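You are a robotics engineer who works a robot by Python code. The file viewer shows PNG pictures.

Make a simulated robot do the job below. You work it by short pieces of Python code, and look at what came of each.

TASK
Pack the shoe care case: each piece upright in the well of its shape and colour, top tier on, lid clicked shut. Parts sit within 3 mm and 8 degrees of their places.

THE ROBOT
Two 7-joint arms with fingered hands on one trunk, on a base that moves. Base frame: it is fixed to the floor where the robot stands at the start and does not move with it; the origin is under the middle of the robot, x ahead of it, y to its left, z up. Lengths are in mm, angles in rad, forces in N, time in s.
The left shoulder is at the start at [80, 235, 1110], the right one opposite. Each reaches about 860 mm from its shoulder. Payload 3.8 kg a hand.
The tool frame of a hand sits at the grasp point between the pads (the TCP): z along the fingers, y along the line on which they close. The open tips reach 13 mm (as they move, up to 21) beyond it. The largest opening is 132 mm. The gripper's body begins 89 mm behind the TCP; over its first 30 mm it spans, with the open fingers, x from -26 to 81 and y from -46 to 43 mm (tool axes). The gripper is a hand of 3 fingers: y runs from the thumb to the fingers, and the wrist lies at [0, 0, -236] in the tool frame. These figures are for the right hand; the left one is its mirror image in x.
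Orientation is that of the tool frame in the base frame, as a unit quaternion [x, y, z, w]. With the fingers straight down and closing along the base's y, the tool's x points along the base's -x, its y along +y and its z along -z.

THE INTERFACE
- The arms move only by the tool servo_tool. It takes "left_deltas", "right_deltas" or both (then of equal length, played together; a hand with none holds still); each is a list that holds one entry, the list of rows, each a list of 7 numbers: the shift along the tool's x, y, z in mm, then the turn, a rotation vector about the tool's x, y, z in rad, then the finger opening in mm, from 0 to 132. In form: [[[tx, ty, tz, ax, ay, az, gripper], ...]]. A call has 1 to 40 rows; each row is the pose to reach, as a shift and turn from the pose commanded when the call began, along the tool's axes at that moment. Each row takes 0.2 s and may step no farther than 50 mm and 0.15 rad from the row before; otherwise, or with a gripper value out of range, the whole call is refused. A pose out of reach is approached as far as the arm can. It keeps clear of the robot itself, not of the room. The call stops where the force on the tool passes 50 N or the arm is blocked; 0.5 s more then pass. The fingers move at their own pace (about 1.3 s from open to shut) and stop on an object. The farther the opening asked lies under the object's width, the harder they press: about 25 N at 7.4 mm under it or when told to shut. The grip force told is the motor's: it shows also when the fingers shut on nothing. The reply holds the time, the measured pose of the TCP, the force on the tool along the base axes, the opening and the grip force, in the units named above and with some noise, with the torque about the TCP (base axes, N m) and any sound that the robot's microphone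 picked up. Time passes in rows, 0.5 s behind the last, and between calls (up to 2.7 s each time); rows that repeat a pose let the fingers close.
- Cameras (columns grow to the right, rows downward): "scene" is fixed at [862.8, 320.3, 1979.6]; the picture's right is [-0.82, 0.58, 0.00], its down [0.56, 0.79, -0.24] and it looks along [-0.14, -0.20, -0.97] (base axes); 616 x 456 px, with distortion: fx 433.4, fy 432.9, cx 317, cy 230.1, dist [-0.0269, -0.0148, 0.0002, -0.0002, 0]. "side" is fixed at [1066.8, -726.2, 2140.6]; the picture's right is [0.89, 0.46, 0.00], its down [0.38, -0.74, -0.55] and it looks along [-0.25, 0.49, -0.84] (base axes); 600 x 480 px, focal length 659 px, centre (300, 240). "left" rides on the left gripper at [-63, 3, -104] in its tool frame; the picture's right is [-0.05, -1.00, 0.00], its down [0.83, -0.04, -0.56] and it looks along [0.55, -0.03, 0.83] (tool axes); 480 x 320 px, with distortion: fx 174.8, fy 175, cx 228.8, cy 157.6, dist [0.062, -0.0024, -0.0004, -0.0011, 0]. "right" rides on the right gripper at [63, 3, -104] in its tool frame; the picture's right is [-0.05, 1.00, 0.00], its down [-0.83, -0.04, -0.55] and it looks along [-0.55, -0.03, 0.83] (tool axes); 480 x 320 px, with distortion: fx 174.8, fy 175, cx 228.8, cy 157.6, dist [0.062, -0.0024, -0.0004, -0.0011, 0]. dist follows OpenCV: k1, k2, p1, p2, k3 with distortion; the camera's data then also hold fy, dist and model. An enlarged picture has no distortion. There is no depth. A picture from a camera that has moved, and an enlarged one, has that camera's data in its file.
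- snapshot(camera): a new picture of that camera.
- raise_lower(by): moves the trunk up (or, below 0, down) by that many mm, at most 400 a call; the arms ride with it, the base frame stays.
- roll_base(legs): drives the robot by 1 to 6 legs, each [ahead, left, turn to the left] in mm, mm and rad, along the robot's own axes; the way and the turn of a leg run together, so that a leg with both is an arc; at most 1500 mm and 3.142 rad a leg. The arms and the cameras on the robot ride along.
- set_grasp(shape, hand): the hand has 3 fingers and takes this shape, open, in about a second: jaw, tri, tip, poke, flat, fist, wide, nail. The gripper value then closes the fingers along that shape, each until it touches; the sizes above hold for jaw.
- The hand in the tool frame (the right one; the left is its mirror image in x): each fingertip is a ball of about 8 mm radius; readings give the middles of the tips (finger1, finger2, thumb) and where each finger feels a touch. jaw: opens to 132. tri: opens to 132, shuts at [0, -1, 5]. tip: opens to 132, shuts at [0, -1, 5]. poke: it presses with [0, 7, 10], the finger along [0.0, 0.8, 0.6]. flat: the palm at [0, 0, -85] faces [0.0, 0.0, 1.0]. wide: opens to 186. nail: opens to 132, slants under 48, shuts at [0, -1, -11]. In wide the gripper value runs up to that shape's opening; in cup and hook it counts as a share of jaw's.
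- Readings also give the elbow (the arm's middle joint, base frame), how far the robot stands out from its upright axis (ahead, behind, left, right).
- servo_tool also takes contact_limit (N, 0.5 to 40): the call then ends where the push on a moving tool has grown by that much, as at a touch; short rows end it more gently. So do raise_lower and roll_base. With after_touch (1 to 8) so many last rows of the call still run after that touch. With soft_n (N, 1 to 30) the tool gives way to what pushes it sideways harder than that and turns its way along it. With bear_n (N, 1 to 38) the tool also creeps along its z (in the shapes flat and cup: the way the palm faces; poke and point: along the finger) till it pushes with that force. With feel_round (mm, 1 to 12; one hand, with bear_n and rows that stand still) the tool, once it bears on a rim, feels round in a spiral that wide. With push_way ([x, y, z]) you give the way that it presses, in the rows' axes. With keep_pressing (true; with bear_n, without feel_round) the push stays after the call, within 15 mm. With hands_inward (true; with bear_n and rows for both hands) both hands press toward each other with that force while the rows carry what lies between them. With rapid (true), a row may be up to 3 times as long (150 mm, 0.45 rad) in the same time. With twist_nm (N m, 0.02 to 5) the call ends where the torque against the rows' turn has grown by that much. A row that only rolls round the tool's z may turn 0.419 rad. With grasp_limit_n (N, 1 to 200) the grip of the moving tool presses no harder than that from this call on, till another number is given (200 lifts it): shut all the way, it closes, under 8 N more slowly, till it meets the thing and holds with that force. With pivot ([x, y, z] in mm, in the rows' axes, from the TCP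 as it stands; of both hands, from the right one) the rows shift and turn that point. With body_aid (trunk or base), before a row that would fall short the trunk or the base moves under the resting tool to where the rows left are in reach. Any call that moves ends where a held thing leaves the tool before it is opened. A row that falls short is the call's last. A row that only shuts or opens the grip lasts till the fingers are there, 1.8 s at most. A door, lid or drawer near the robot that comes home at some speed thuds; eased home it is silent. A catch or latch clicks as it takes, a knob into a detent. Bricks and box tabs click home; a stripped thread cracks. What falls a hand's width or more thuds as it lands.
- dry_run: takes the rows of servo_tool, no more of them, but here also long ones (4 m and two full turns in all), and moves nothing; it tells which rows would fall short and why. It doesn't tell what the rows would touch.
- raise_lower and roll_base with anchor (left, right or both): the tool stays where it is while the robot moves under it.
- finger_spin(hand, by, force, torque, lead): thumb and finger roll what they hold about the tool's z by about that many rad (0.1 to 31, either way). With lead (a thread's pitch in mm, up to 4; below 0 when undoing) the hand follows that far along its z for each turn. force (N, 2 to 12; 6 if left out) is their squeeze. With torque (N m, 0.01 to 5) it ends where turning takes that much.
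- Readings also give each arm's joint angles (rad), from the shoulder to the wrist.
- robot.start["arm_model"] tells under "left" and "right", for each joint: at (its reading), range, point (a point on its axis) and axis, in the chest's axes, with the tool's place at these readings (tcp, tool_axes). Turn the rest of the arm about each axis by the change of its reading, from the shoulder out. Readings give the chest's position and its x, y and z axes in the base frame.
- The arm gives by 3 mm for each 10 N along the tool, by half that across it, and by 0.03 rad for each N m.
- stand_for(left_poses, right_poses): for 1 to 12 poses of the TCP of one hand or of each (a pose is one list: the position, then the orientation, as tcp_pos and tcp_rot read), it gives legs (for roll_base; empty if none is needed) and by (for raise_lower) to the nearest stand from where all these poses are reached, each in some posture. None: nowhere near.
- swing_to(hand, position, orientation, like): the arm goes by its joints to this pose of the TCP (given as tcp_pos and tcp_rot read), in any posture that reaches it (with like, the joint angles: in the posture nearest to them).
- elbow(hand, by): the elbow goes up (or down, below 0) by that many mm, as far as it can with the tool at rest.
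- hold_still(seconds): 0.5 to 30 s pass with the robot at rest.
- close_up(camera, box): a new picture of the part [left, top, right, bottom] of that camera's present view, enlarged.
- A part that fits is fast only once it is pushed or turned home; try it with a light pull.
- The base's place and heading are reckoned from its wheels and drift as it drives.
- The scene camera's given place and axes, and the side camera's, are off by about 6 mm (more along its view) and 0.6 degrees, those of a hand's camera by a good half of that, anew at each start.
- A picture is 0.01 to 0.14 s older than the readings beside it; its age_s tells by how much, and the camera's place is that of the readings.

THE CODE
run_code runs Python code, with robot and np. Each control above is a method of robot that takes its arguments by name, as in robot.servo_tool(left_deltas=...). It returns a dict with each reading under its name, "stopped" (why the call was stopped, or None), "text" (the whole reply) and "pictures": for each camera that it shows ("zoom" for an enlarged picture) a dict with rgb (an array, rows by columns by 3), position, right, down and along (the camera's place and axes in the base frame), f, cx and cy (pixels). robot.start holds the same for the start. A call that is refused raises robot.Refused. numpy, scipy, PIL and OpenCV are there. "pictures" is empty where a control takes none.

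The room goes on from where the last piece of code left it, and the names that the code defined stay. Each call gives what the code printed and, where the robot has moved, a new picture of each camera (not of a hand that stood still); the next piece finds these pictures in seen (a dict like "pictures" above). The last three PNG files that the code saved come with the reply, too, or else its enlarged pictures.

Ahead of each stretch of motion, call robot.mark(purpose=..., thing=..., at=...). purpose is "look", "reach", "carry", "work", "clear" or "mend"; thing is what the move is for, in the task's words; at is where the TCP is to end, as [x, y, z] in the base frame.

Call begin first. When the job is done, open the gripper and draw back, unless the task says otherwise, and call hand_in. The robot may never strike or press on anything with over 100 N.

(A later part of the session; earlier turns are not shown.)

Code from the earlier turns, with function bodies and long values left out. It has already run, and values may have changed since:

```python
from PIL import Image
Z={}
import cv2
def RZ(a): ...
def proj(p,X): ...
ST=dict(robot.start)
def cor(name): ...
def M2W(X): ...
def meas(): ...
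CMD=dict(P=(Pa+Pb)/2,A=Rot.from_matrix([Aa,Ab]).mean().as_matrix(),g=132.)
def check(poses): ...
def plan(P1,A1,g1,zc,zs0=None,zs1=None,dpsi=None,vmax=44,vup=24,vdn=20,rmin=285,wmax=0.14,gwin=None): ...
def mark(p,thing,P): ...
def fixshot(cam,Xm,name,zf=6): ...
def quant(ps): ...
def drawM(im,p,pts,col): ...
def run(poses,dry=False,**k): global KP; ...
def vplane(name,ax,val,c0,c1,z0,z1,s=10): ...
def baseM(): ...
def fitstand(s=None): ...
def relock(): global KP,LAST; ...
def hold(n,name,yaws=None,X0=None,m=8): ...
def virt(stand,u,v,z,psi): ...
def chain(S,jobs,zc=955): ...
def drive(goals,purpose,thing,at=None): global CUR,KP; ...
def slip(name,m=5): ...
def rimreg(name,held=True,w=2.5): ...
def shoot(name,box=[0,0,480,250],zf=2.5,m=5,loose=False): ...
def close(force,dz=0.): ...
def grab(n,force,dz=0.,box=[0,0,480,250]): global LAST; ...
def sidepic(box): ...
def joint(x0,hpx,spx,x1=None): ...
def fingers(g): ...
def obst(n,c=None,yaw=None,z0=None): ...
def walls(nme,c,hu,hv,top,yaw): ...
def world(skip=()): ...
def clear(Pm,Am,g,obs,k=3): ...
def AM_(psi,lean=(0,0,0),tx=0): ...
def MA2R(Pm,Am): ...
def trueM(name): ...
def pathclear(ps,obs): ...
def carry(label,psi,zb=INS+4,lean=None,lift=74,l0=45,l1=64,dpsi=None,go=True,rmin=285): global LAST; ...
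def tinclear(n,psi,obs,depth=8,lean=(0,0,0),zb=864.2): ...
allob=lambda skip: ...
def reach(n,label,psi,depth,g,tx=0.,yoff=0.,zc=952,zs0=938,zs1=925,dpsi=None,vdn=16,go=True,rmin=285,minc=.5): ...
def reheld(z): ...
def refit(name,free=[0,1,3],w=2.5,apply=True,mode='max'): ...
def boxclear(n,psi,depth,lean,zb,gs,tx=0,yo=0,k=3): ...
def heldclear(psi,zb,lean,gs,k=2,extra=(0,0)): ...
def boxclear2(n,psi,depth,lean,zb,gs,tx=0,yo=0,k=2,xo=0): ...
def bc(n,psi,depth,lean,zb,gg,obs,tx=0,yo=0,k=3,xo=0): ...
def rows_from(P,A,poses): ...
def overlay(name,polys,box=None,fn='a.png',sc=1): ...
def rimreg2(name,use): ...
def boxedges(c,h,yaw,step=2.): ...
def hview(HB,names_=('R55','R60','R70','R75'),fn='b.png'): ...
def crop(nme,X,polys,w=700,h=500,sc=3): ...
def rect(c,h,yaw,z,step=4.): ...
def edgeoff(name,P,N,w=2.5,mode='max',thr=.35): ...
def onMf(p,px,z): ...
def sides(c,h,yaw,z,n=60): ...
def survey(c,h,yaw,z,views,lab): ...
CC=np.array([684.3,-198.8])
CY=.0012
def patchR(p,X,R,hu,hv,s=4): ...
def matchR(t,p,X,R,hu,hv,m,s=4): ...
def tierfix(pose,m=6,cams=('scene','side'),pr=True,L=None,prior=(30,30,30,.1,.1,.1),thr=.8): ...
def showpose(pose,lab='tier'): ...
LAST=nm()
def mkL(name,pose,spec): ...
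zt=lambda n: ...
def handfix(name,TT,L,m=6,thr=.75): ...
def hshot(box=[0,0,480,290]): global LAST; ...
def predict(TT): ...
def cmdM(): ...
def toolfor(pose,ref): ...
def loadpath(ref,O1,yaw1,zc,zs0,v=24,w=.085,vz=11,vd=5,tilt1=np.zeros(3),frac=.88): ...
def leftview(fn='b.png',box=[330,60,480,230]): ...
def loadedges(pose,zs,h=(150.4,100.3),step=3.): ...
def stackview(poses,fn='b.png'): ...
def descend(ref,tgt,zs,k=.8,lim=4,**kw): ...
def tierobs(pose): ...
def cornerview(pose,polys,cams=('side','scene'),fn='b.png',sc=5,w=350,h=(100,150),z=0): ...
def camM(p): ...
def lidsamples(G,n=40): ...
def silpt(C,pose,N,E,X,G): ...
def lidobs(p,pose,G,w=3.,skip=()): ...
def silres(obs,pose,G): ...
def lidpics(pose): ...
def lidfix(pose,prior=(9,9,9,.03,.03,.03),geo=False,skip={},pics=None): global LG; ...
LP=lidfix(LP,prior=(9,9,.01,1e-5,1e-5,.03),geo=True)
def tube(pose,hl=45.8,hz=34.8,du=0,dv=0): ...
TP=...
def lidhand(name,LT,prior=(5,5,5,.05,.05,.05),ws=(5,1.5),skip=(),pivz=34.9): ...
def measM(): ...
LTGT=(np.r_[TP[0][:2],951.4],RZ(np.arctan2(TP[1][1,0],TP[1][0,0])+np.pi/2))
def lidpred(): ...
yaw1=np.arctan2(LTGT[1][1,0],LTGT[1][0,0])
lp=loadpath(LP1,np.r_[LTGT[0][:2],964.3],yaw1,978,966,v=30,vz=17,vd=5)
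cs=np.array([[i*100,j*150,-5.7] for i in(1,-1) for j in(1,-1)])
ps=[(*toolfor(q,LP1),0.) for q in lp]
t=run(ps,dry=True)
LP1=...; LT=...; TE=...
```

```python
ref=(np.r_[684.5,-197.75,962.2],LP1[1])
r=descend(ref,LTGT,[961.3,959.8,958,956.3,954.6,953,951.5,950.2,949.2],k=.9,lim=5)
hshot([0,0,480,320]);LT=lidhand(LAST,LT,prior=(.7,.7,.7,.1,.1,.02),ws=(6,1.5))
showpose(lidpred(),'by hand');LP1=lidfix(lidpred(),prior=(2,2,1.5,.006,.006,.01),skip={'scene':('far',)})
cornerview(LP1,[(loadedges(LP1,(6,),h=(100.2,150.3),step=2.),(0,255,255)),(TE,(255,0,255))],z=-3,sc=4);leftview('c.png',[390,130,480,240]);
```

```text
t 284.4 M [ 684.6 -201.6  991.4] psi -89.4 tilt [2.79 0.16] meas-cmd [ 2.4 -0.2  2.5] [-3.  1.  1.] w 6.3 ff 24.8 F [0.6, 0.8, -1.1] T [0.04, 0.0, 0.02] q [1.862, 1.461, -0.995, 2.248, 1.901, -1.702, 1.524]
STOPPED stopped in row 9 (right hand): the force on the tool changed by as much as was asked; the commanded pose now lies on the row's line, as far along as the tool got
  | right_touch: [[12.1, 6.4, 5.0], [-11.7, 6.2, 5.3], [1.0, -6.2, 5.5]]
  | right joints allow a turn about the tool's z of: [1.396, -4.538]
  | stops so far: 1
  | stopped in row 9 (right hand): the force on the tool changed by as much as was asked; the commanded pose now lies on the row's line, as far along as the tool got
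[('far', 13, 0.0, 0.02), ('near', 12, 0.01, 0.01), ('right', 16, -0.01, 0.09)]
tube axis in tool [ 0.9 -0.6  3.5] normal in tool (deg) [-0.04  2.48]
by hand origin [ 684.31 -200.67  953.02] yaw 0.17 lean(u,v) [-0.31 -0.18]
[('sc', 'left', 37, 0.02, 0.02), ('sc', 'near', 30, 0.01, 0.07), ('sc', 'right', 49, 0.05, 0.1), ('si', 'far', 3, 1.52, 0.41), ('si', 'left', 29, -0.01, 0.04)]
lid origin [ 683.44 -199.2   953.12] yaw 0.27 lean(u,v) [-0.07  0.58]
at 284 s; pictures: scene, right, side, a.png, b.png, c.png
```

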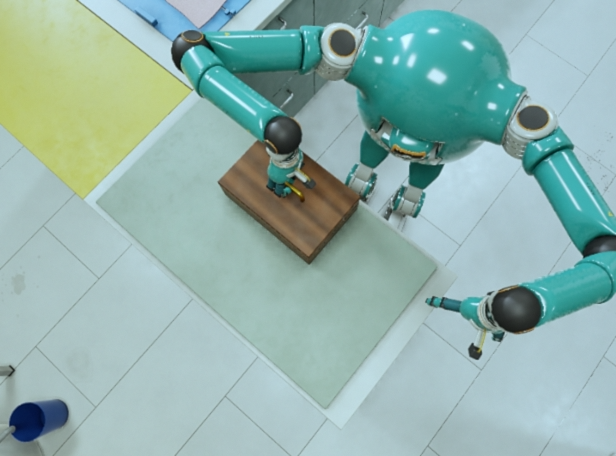

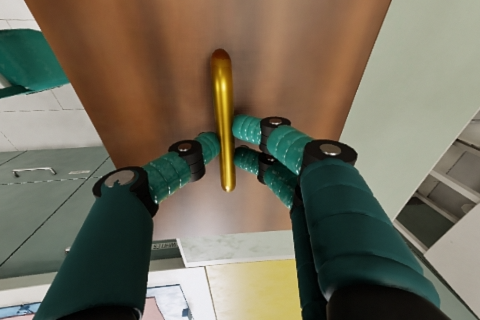

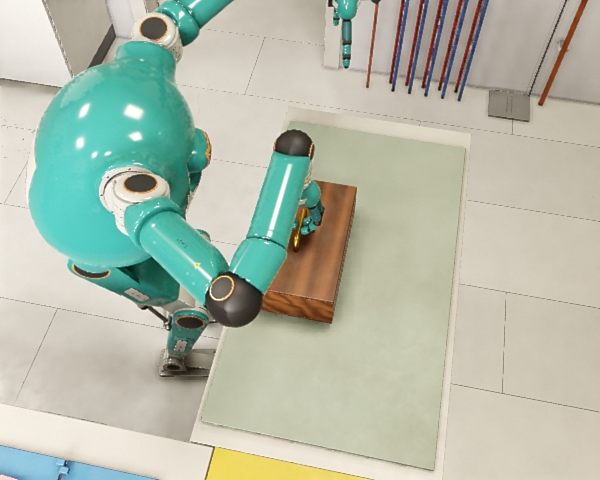

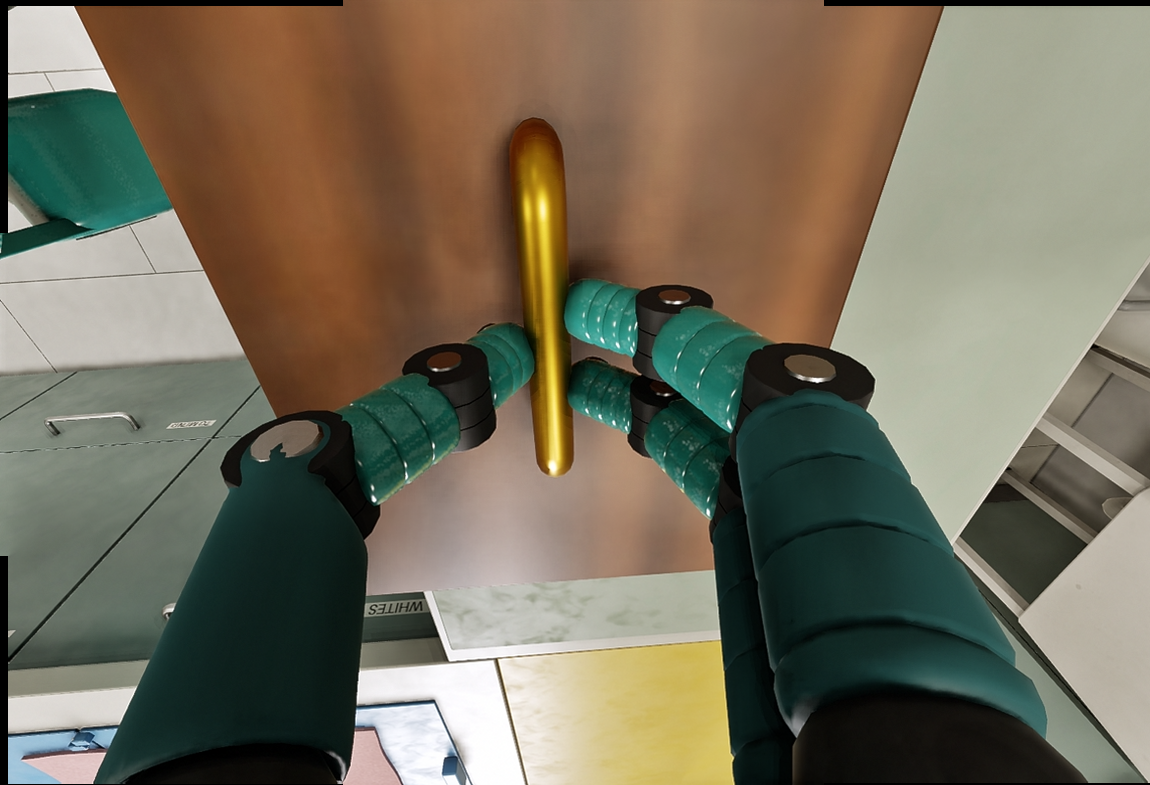

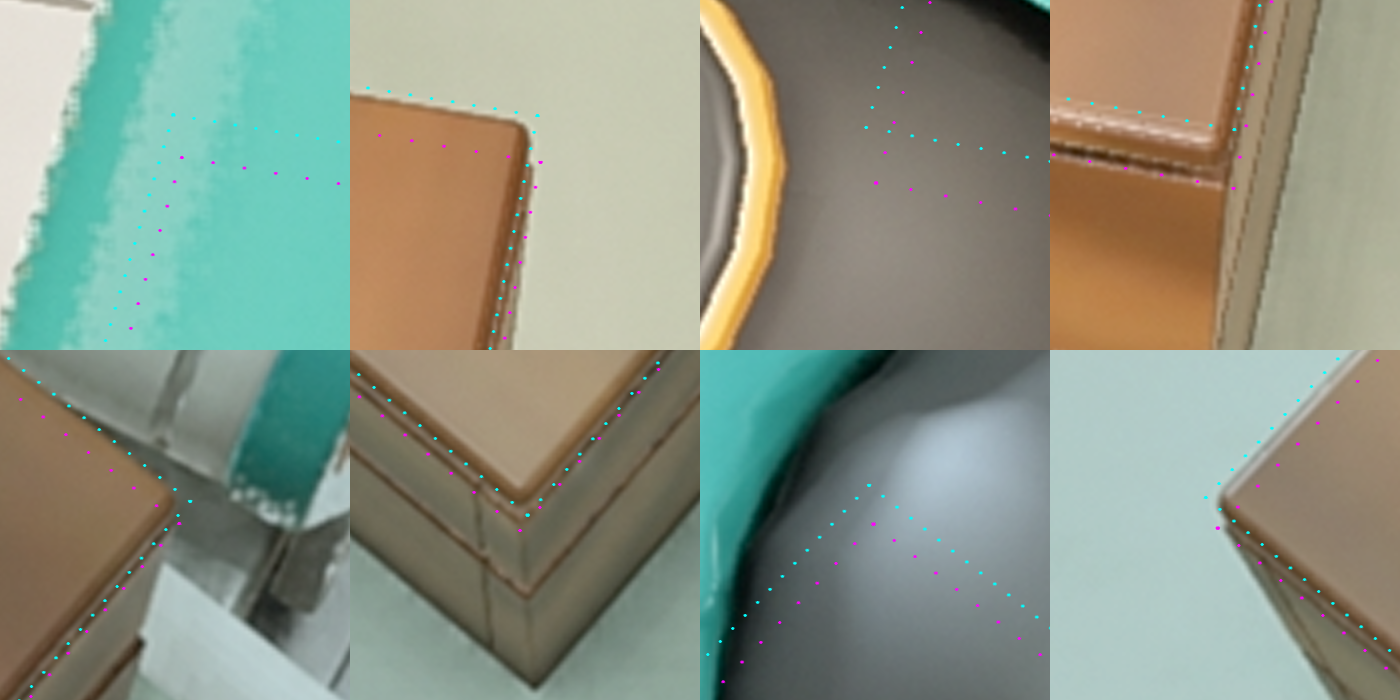

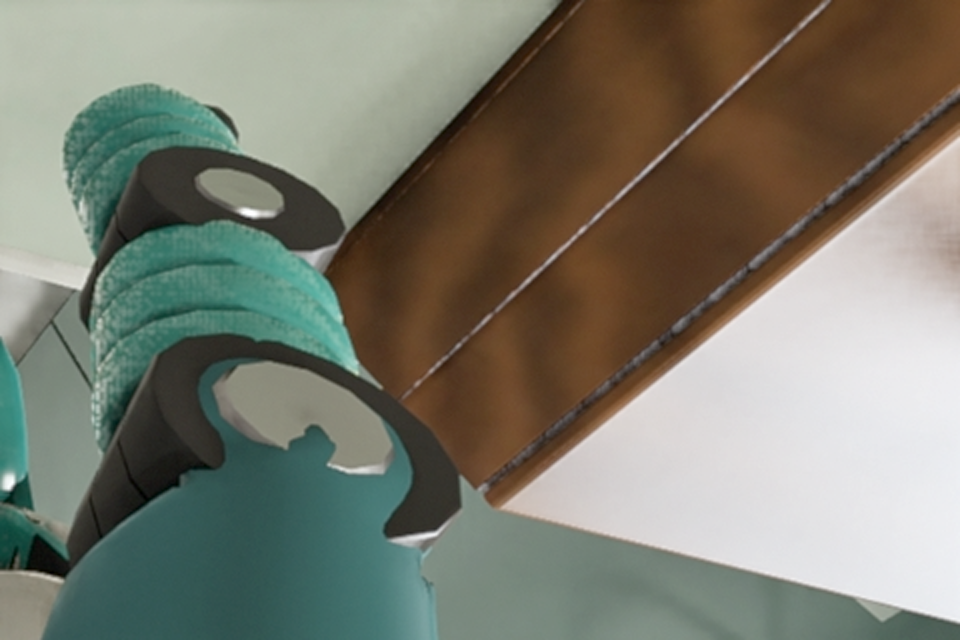

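```python
P0c=CMD['P'].copy();mark('work','lid',meas()[0]-[0,0,1.7])
ps=[(P0c-[0,0,z],CMD['A'],0.) for z in np.arange(1.3,12,1.3)]
r=run(ps,contact_limit=23);print(ST['right_fingertips']);print((CMD['P']-P0c).round(1))
hshot([0,0,480,320]);LT=lidhand(LAST,LT,prior=(1.5,1.5,1.5,.1,.1,.02),ws=(6,1.5))
showpose(lidpred(),'by hand');LP1=lidfix(LP1,prior=(2,2,2.5,.003,.003,.01),skip={'scene':('far',),'side':('far',)})
leftview('c.png',[390,130,480,240]);
```

```text
t 286.6 M [ 683.5 -200.9  987.9] psi -89.4 tilt [3.15 0.45] meas-cmd [ 1.2  0.3 10.7] [ 4. -4.  1.] w 7.5 ff 25.3 F [0.7, -2.6, 18.3] T [0.01, -0.05, 0.0] q [1.85, 1.463, -0.995, 2.255, 1.887, -1.691, 1.527]
  | right_touch: [[11.5, 6.3, 3.6], [-12.2, 6.0, 3.8], [0.3, -5.9, 3.6]]
  | right joints allow a turn about the tool's z of: [1.396, -4.538]
  | heard: snap
  | stops so far: 1
[[12.4, 11.4, 4.5], [-11.5, 10.7, 4.0], [0.7, -11.5, 3.9]]
[  0.    0.  -11.7]
[('far', 13, -0.01, 0.02), ('near', 13, 0.0, 0.01), ('right', 18, 0.02, 0.09)]
tube axis in tool [0.4 1.1 1.4] normal in tool (deg) [0.3  3.72]
by hand origin [ 684.39 -200.42  951.67] yaw 0.28 lean(u,v) [ 0.56 -0.11]
[('sc', 'left', 40, 0.02, 0.05), ('sc', 'near', 28, -0.01, 0.05), ('sc', 'right', 49, 0.03, 0.09), ('si', 'left', 30, -0.0, 0.04)]
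lid origin [ 683.75 -199.23  951.82] yaw 0.27 lean(u,v) [-0.08  0.41]
at 287 s; pictures: scene, right, side, a.png, c.png
```

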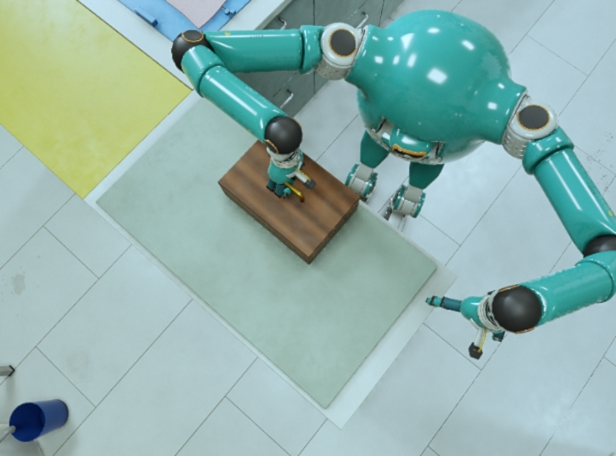

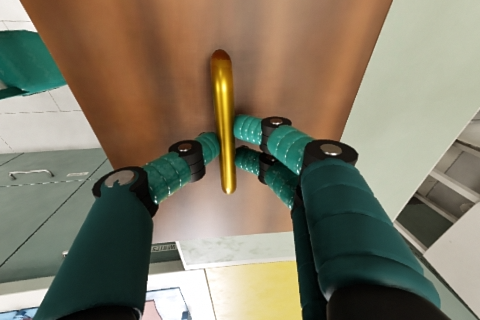

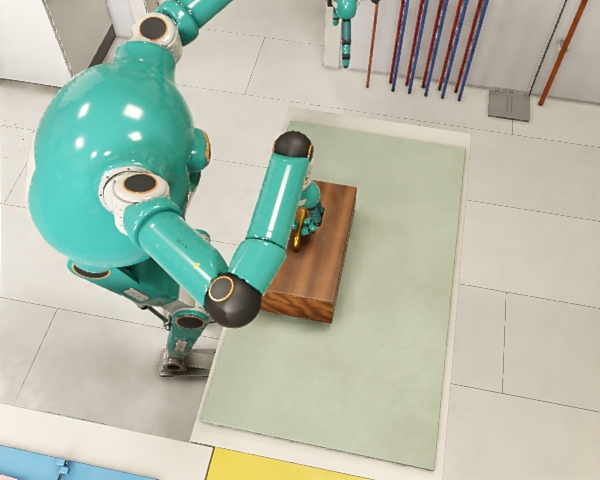

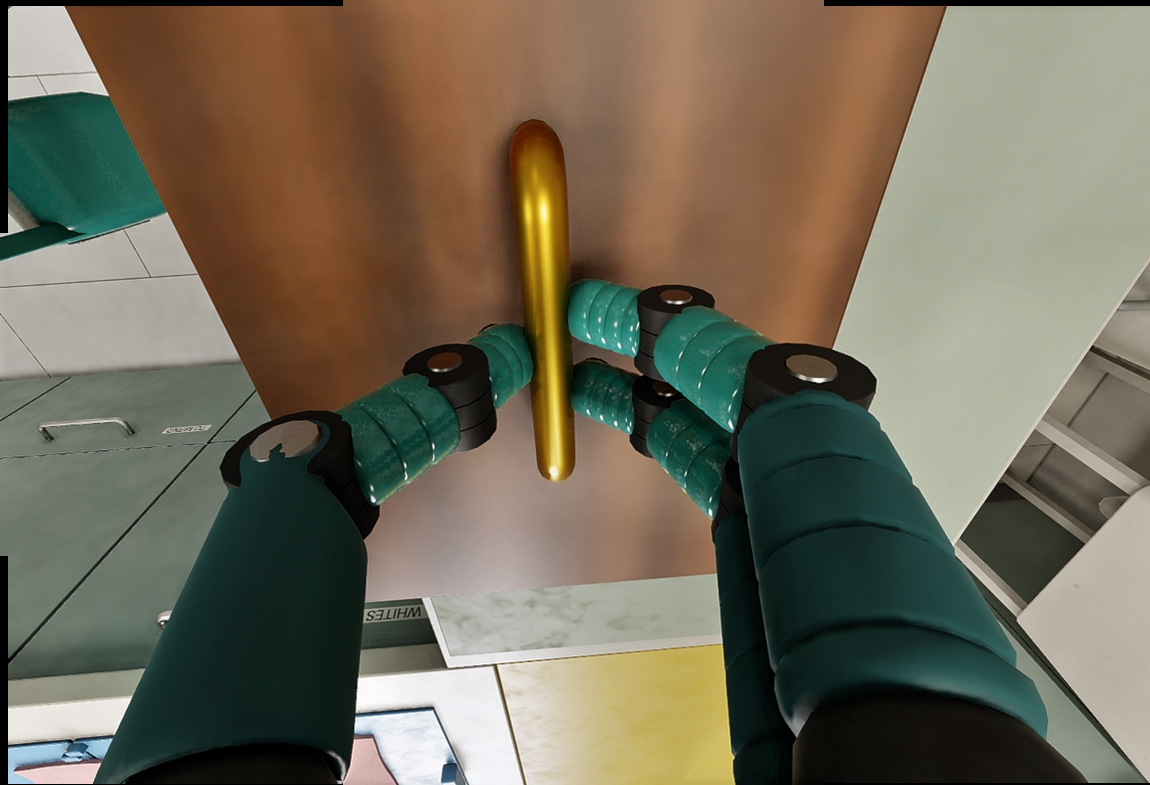

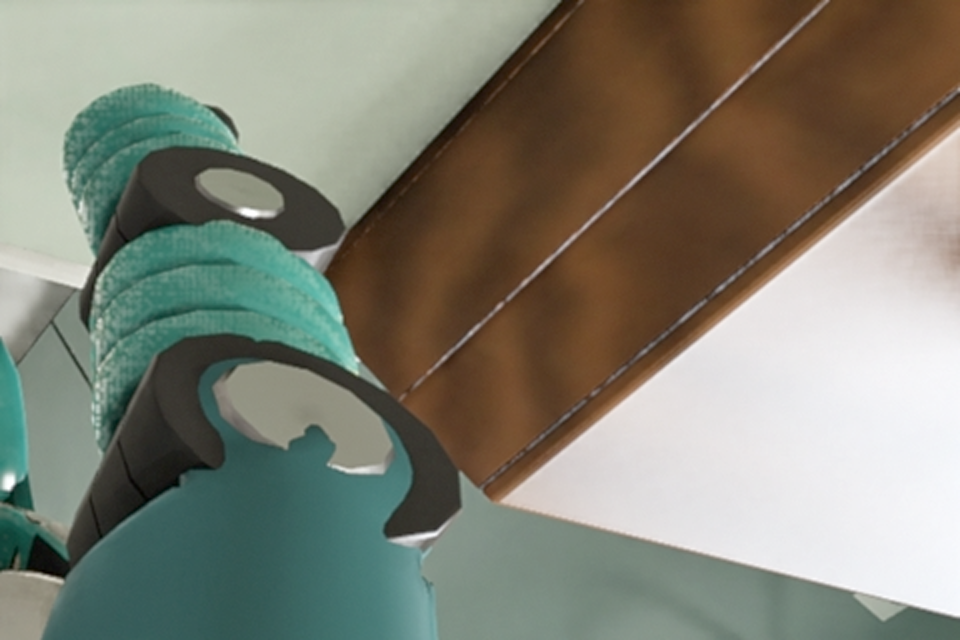

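```python
def seams(fn='b.png'):
    ims=[]
    for cam,X in(('side',[740,-350,935]),('side',[784,-70,945]),('scene',[784,-49,935]),('scene',[784,-330,935])):
        fixshot(cam,np.array(X,float),'f_'+cam);p=cor('f_'+cam);c=proj(p,M2W(X));im=np.array(p['rgb']).copy();im=(255*(im/255.)**.7).astype(np.uint8);sc=3
        im=cv2.resize(im,None,fx=sc,fy=sc,interpolation=cv2.INTER_CUBIC);x0=int(np.clip(sc*c[0]-350,0,im.shape[1]-700));y0=int(np.clip(sc*c[1]-230,0,im.shape[0]-460));ims.append(im[y0:y0+460,x0:x0+700])
    Image.fromarray(np.vstack([np.hstack(ims[:2]),np.hstack(ims[2:])])).save(fn)
seams()
fixshot('side',[700,-350,935],'f_side');Image.fromarray(vplane('f_side',1,-349.9,660,790,895,965,s=9)).save('a.png')
```

```text
at 287 s; pictures: b.png, a.png
```

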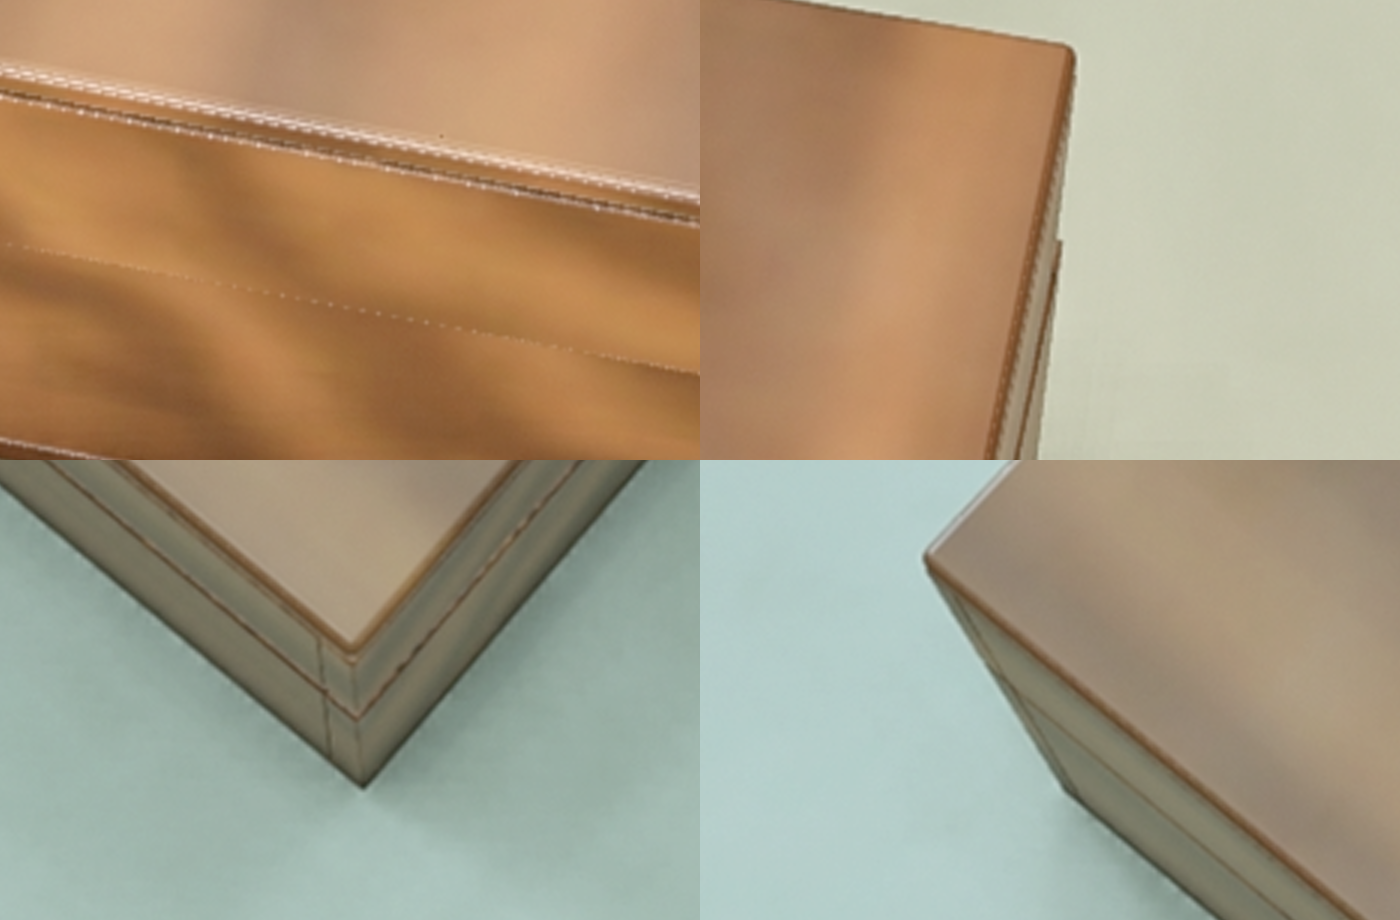

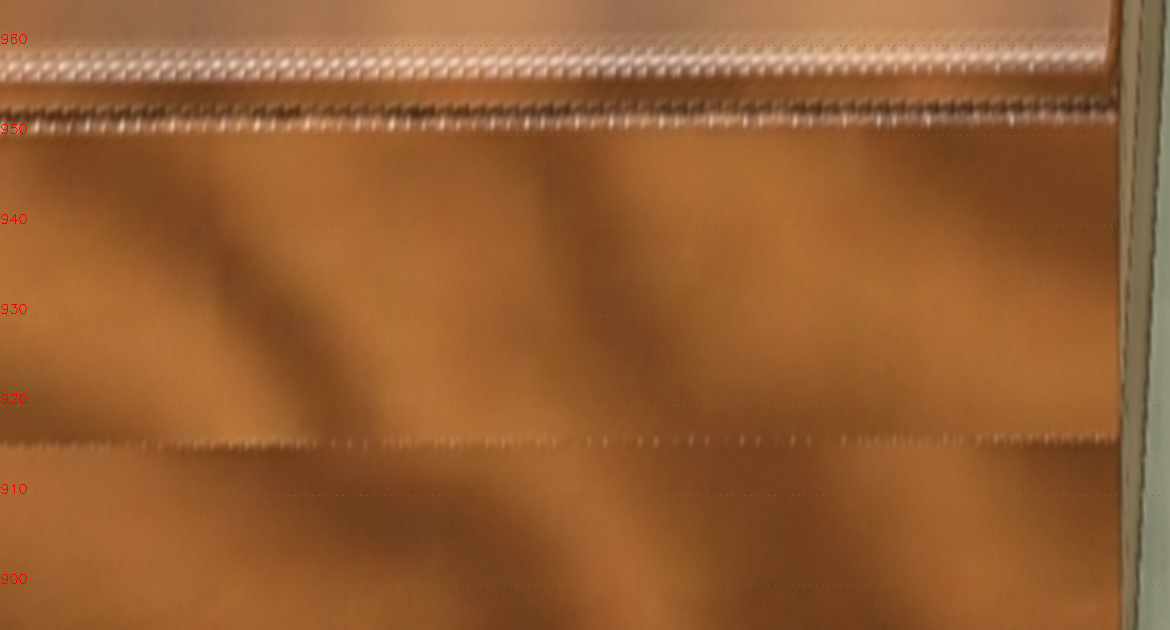

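```python
P0c=CMD['P'].copy();mark('work','lid',meas()[0]+[0,0,1.5])
ps=[(P0c+[0,0,z],CMD['A'],0.) for z in(2,5,8,10,11,11,11)]
r=run(ps);hshot([0,0,480,320]);LT=lidhand(LAST,LT,prior=(1.5,1.5,1.5,.1,.1,.02),ws=(6,1.5))
showpose(lidpred(),'by hand');LP2=lidfix(LP1,prior=(2,2,2.5,.003,.003,.01),skip={'scene':('far',),'side':('far',)})
leftview('c.png',[390,130,480,240]);
```

```text
t 288.1 M [ 683.5 -201.1  989.6] psi -89.4 tilt [2.88 0.23] meas-cmd [1.2 0.1 1.4] [-1. -0.  1.] w 7.2 ff 25.4 F [-1.3, 0.5, -1.8] T [0.01, -0.06, 0.0] q [1.855, 1.459, -0.991, 2.251, 1.895, -1.7, 1.527]
  | right_mean force: [-0.21, 0.71, -2.61]
  | right_touch: [[12.2, 5.9, 5.7], [-10.9, 5.7, 5.0], [0.1, -6.0, 4.5]]
  | right joints allow a turn about the tool's z of: [1.396, -4.538]
  | stops so far: 1
[('far', 13, -0.0, 0.01), ('near', 12, 0.0, 0.02), ('right', 16, 0.0, 0.02)]
tube axis in tool [0.7 0.4 3.1] normal in tool (deg) [-0.01  2.83]
by hand origin [ 684.01 -200.26  951.62] yaw 0.19 lean(u,v) [-0.05 -0.21]
[('sc', 'left', 38, 0.02, 0.05), ('sc', 'near', 29, 0.01, 0.09), ('sc', 'right', 49, 0.02, 0.12), ('si', 'left', 29, 0.01, 0.03)]
lid origin [ 683.8  -199.24  951.8 ] yaw 0.27 lean(u,v) [-0.09  0.39]
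at 288 s; pictures: scene, side, a.png, c.png
```

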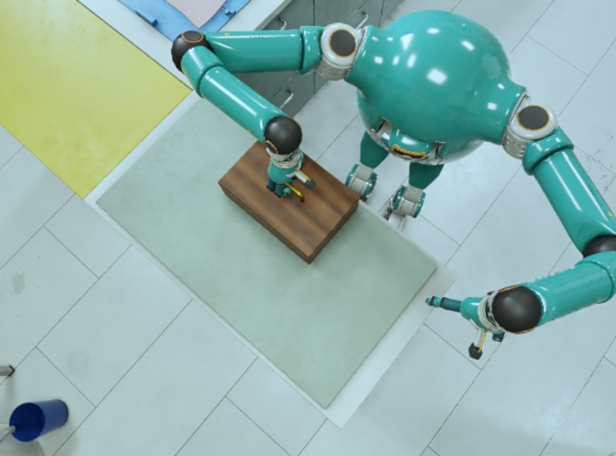

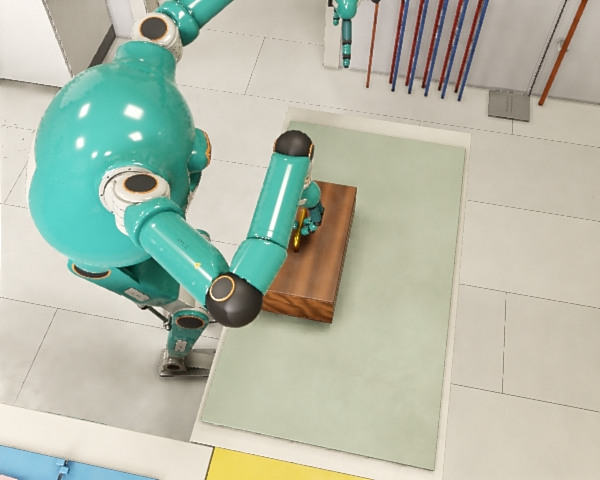

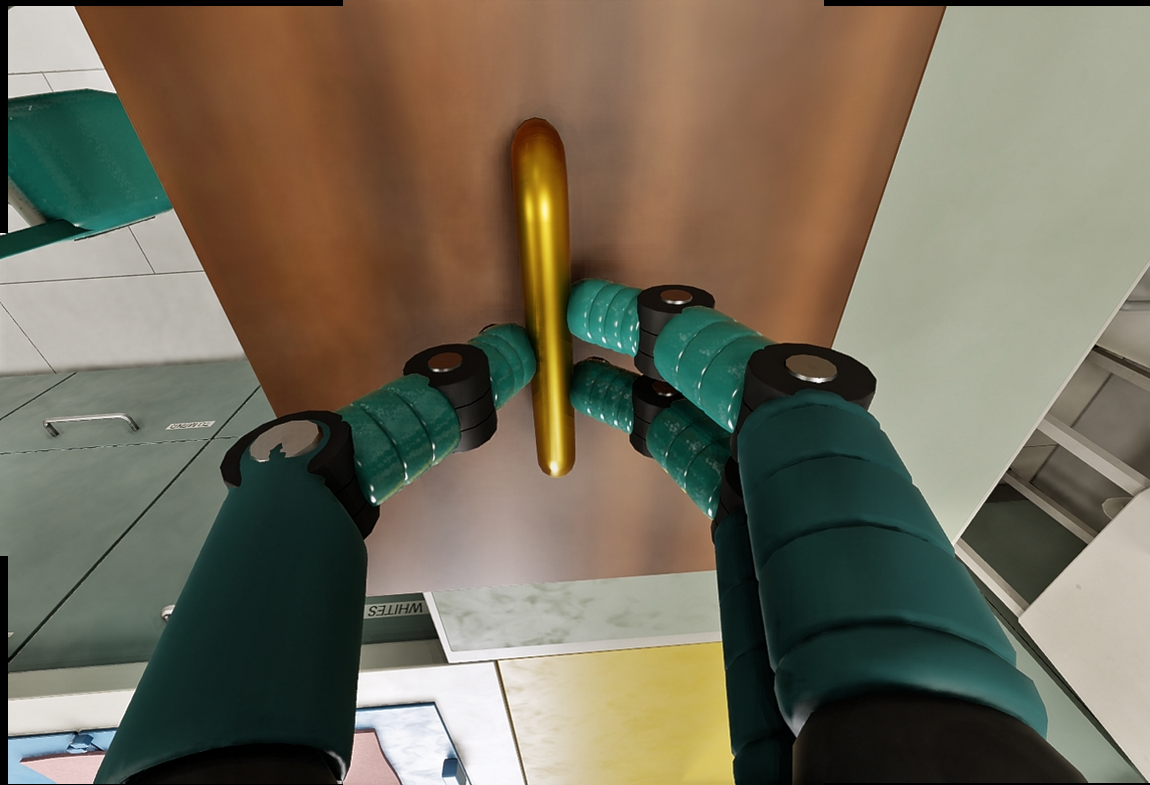

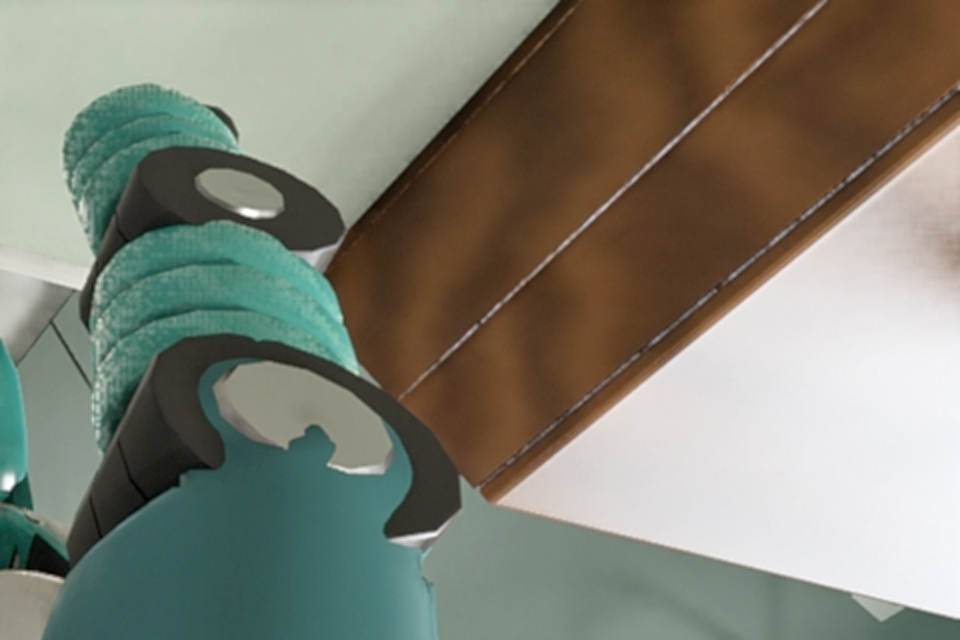

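```python
P0c=CMD['P'].copy()
r=run([(P0c+[0,0,z],CMD['A'],0.) for z in(1.2,2.2,2.2,2.2)])
LP2=lidfix(LP1,prior=(2,2,2.5,.003,.003,.01),skip={'scene':('far',),'side':('far',)})
leftview('c.png',[390,130,480,240]);
```

```text
t 289.0 M [ 683.5 -202.2  990.2] psi -89.4 tilt [2.88 0.23] meas-cmd [ 1.5 -1.  -0.2] [-1. -0.  1.] w 7.1 ff 25.6 F [-2.1, 1.9, -8.6] T [0.0, 0.02, -0.01] q [1.857, 1.461, -0.991, 2.248, 1.899, -1.702, 1.524]
  | right_mean force: [-1.79, 1.24, -8.78]
  | right_touch: [[12.1, 6.7, 5.0], [-10.6, 6.6, 6.1], [-0.6, -5.9, 5.1]]
  | right joints allow a turn about the tool's z of: [1.396, -4.538]
  | stops so far: 1
[('sc', 'left', 35, 0.02, 0.06), ('sc', 'near', 29, 0.01, 0.09), ('sc', 'right', 49, 0.05, 0.12), ('si', 'left', 28, 0.01, 0.03)]
lid origin [ 684.16 -199.47  951.75] yaw 0.14 lean(u,v) [-0.1   0.38]
at 289 s; pictures: scene, side, c.png
```

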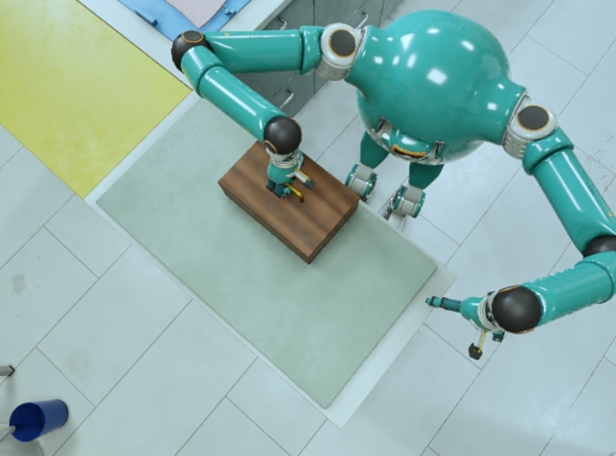

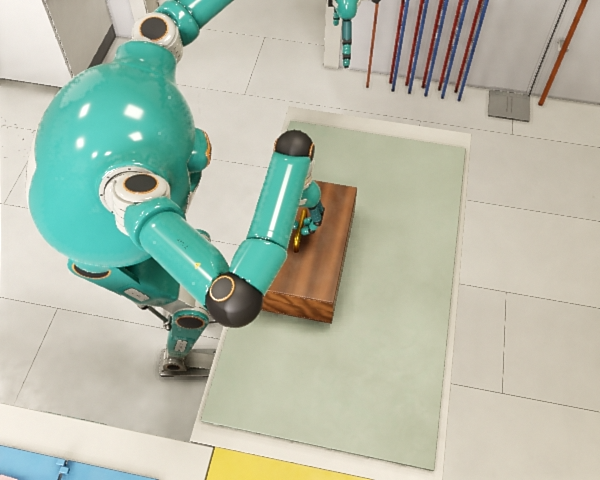

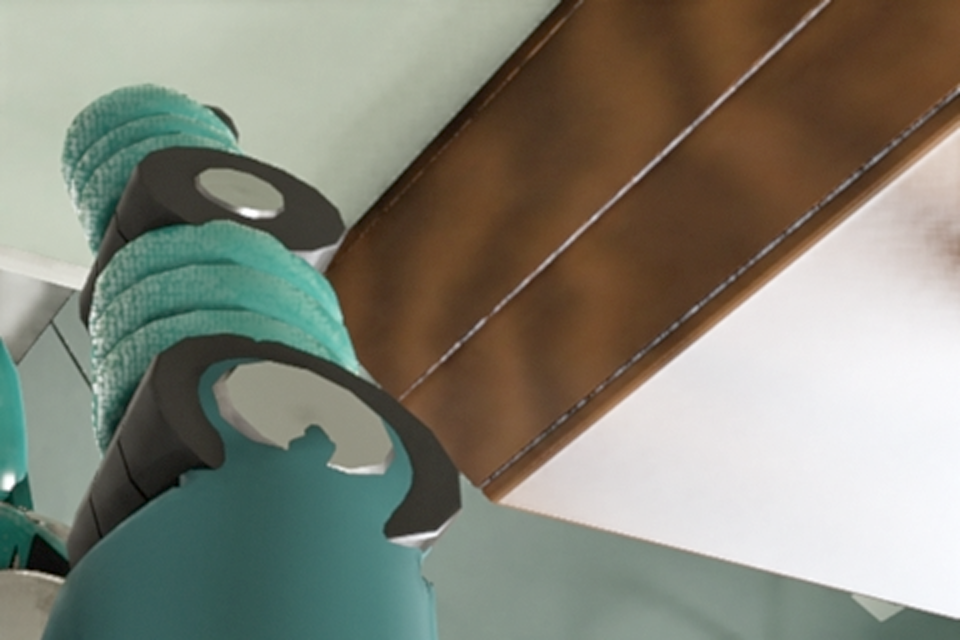

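```python
P0c=CMD['P'].copy();A0c=CMD['A'].copy()
pre=[(P0c-[0,0,2.5],A0c,0.),(P0c-[0,0,3],A0c,30.),(P0c-[0,0,3],A0c,30.)]
PE,AE=MA2R(np.array([700,-450,1070.]),AM_(-80))
sv=dict(CMD);CMD.update(P=pre[-1][0],g=30.);ps=quant(plan(PE,AE,80.,PE[2],zs0=P0c[2]+35,vup=18,vmax=36));CMD.update(sv)
ps=pre+ps;t=run(ps,dry=True);print(len(ps),t,check(ps))
if t=='every row is in reach' and check(ps)<1:
    mark('clear','lid',PE);r=run(ps)
    LP3=lidfix(LP2,prior=(2,2,2.5,.003,.003,.01),skip={'scene':('far',),'side':('far',)})
    fixshot('side',[684,-199,925],'f_side',3.4);fixshot('scene',[684,-199,925],'f_scene',3.4);ims=[]
    for k in('f_side','f_scene'):
        p=dict(cor(k));im=np.array(Z[k]['rgb']).astype(np.uint8).copy();drawM(im,p,rect(CC,(100.3,150.4),CY,857.7,12.),(0,255,0));ims.append(im)
    h=min(i.shape[0] for i in ims);Image.fromarray(np.hstack([i[:h] for i in ims])).save('a.png');seams('b.png');leftview('c.png',[390,130,480,240]);
```

```text
16 every row is in reach 0.7034706177102505
t 293.4 M [ 700.8 -448.9 1071.5] psi -80.0 tilt [-0.01 -0.16] meas-cmd [0.5 1.3 1.5] [-3. -1. -0.] w 79.3 ff 0.0 F [0.1, -0.4, -0.7] T [0.02, 0.01, -0.01] q [1.784, 2.115, -0.986, 1.929, 2.04, -1.855, 0.461]
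  | right joints allow a turn about the tool's z of: [2.618, -3.491]
  | stops so far: 1
[('sc', 'left', 24, 0.07, 0.05), ('sc', 'near', 44, -0.04, 0.03), ('sc', 'right', 58, 0.04, 0.07), ('si', 'left', 62, -0.0, 0.03), ('si', 'near', 19, 0.09, 0.02), ('si', 'right', 2, 1.24, 0.0)]
lid origin [ 684.17 -199.5   951.85] yaw 0.16 lean(u,v) [-0.08  0.37]
at 293 s; pictures: scene, right, side, a.png, b.png, c.png
```

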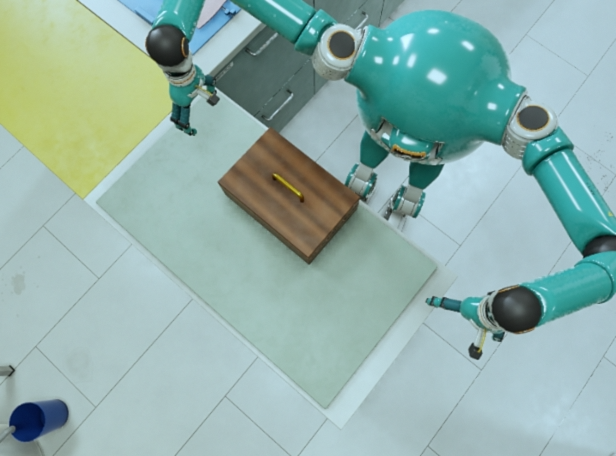

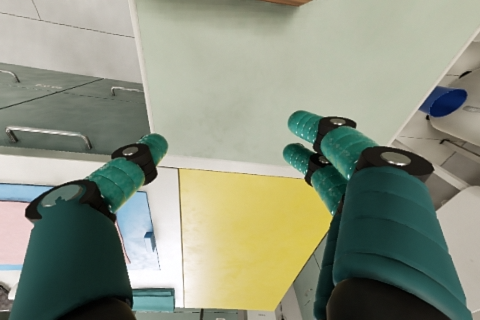

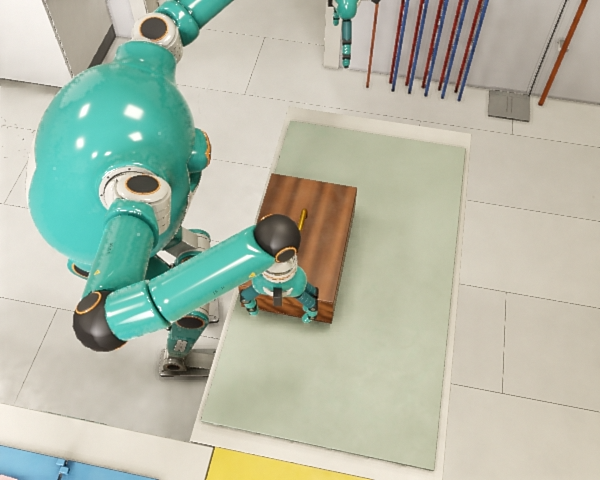

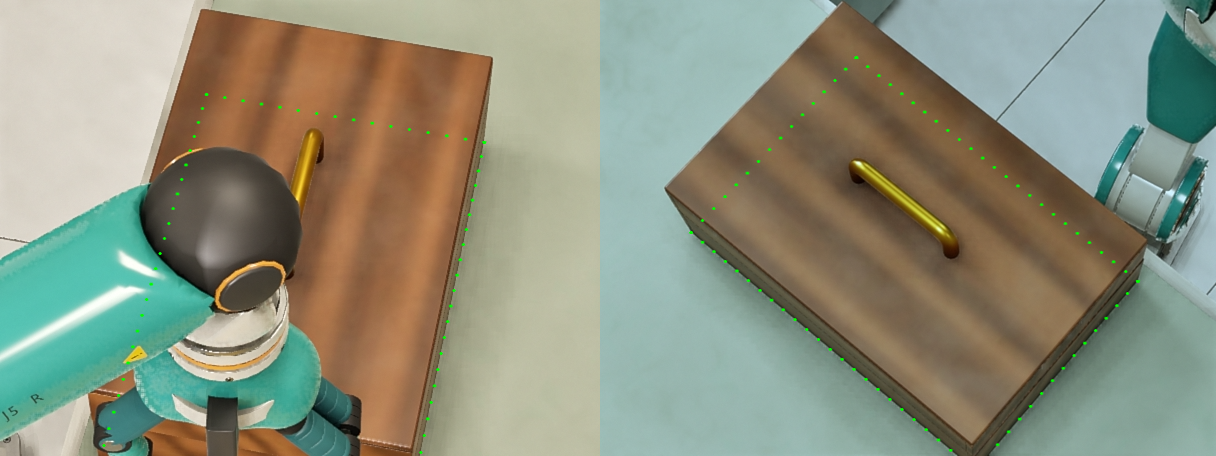

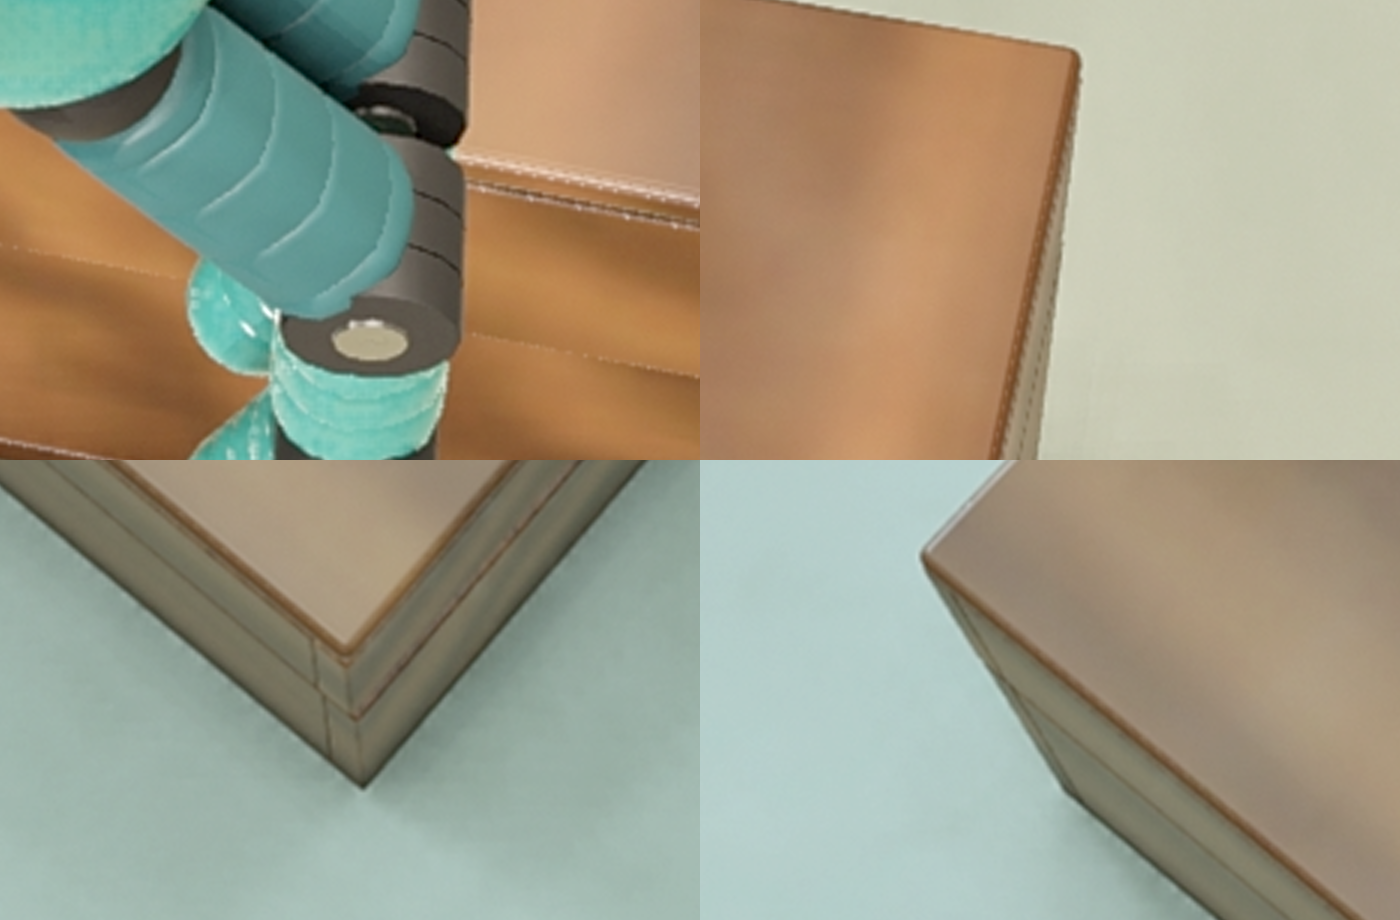

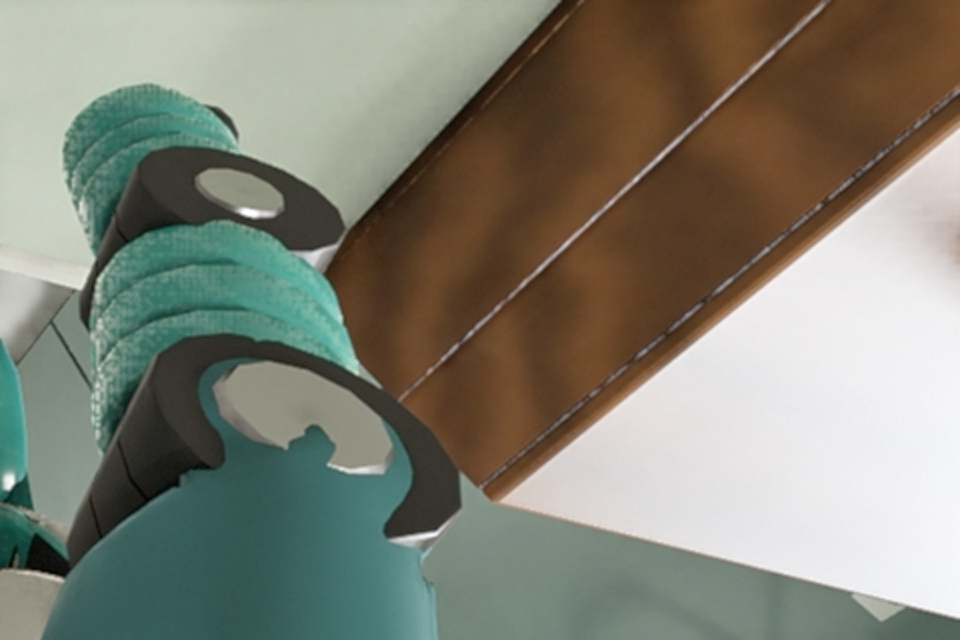

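Request:
hand_in()

```text
Handed in.
```

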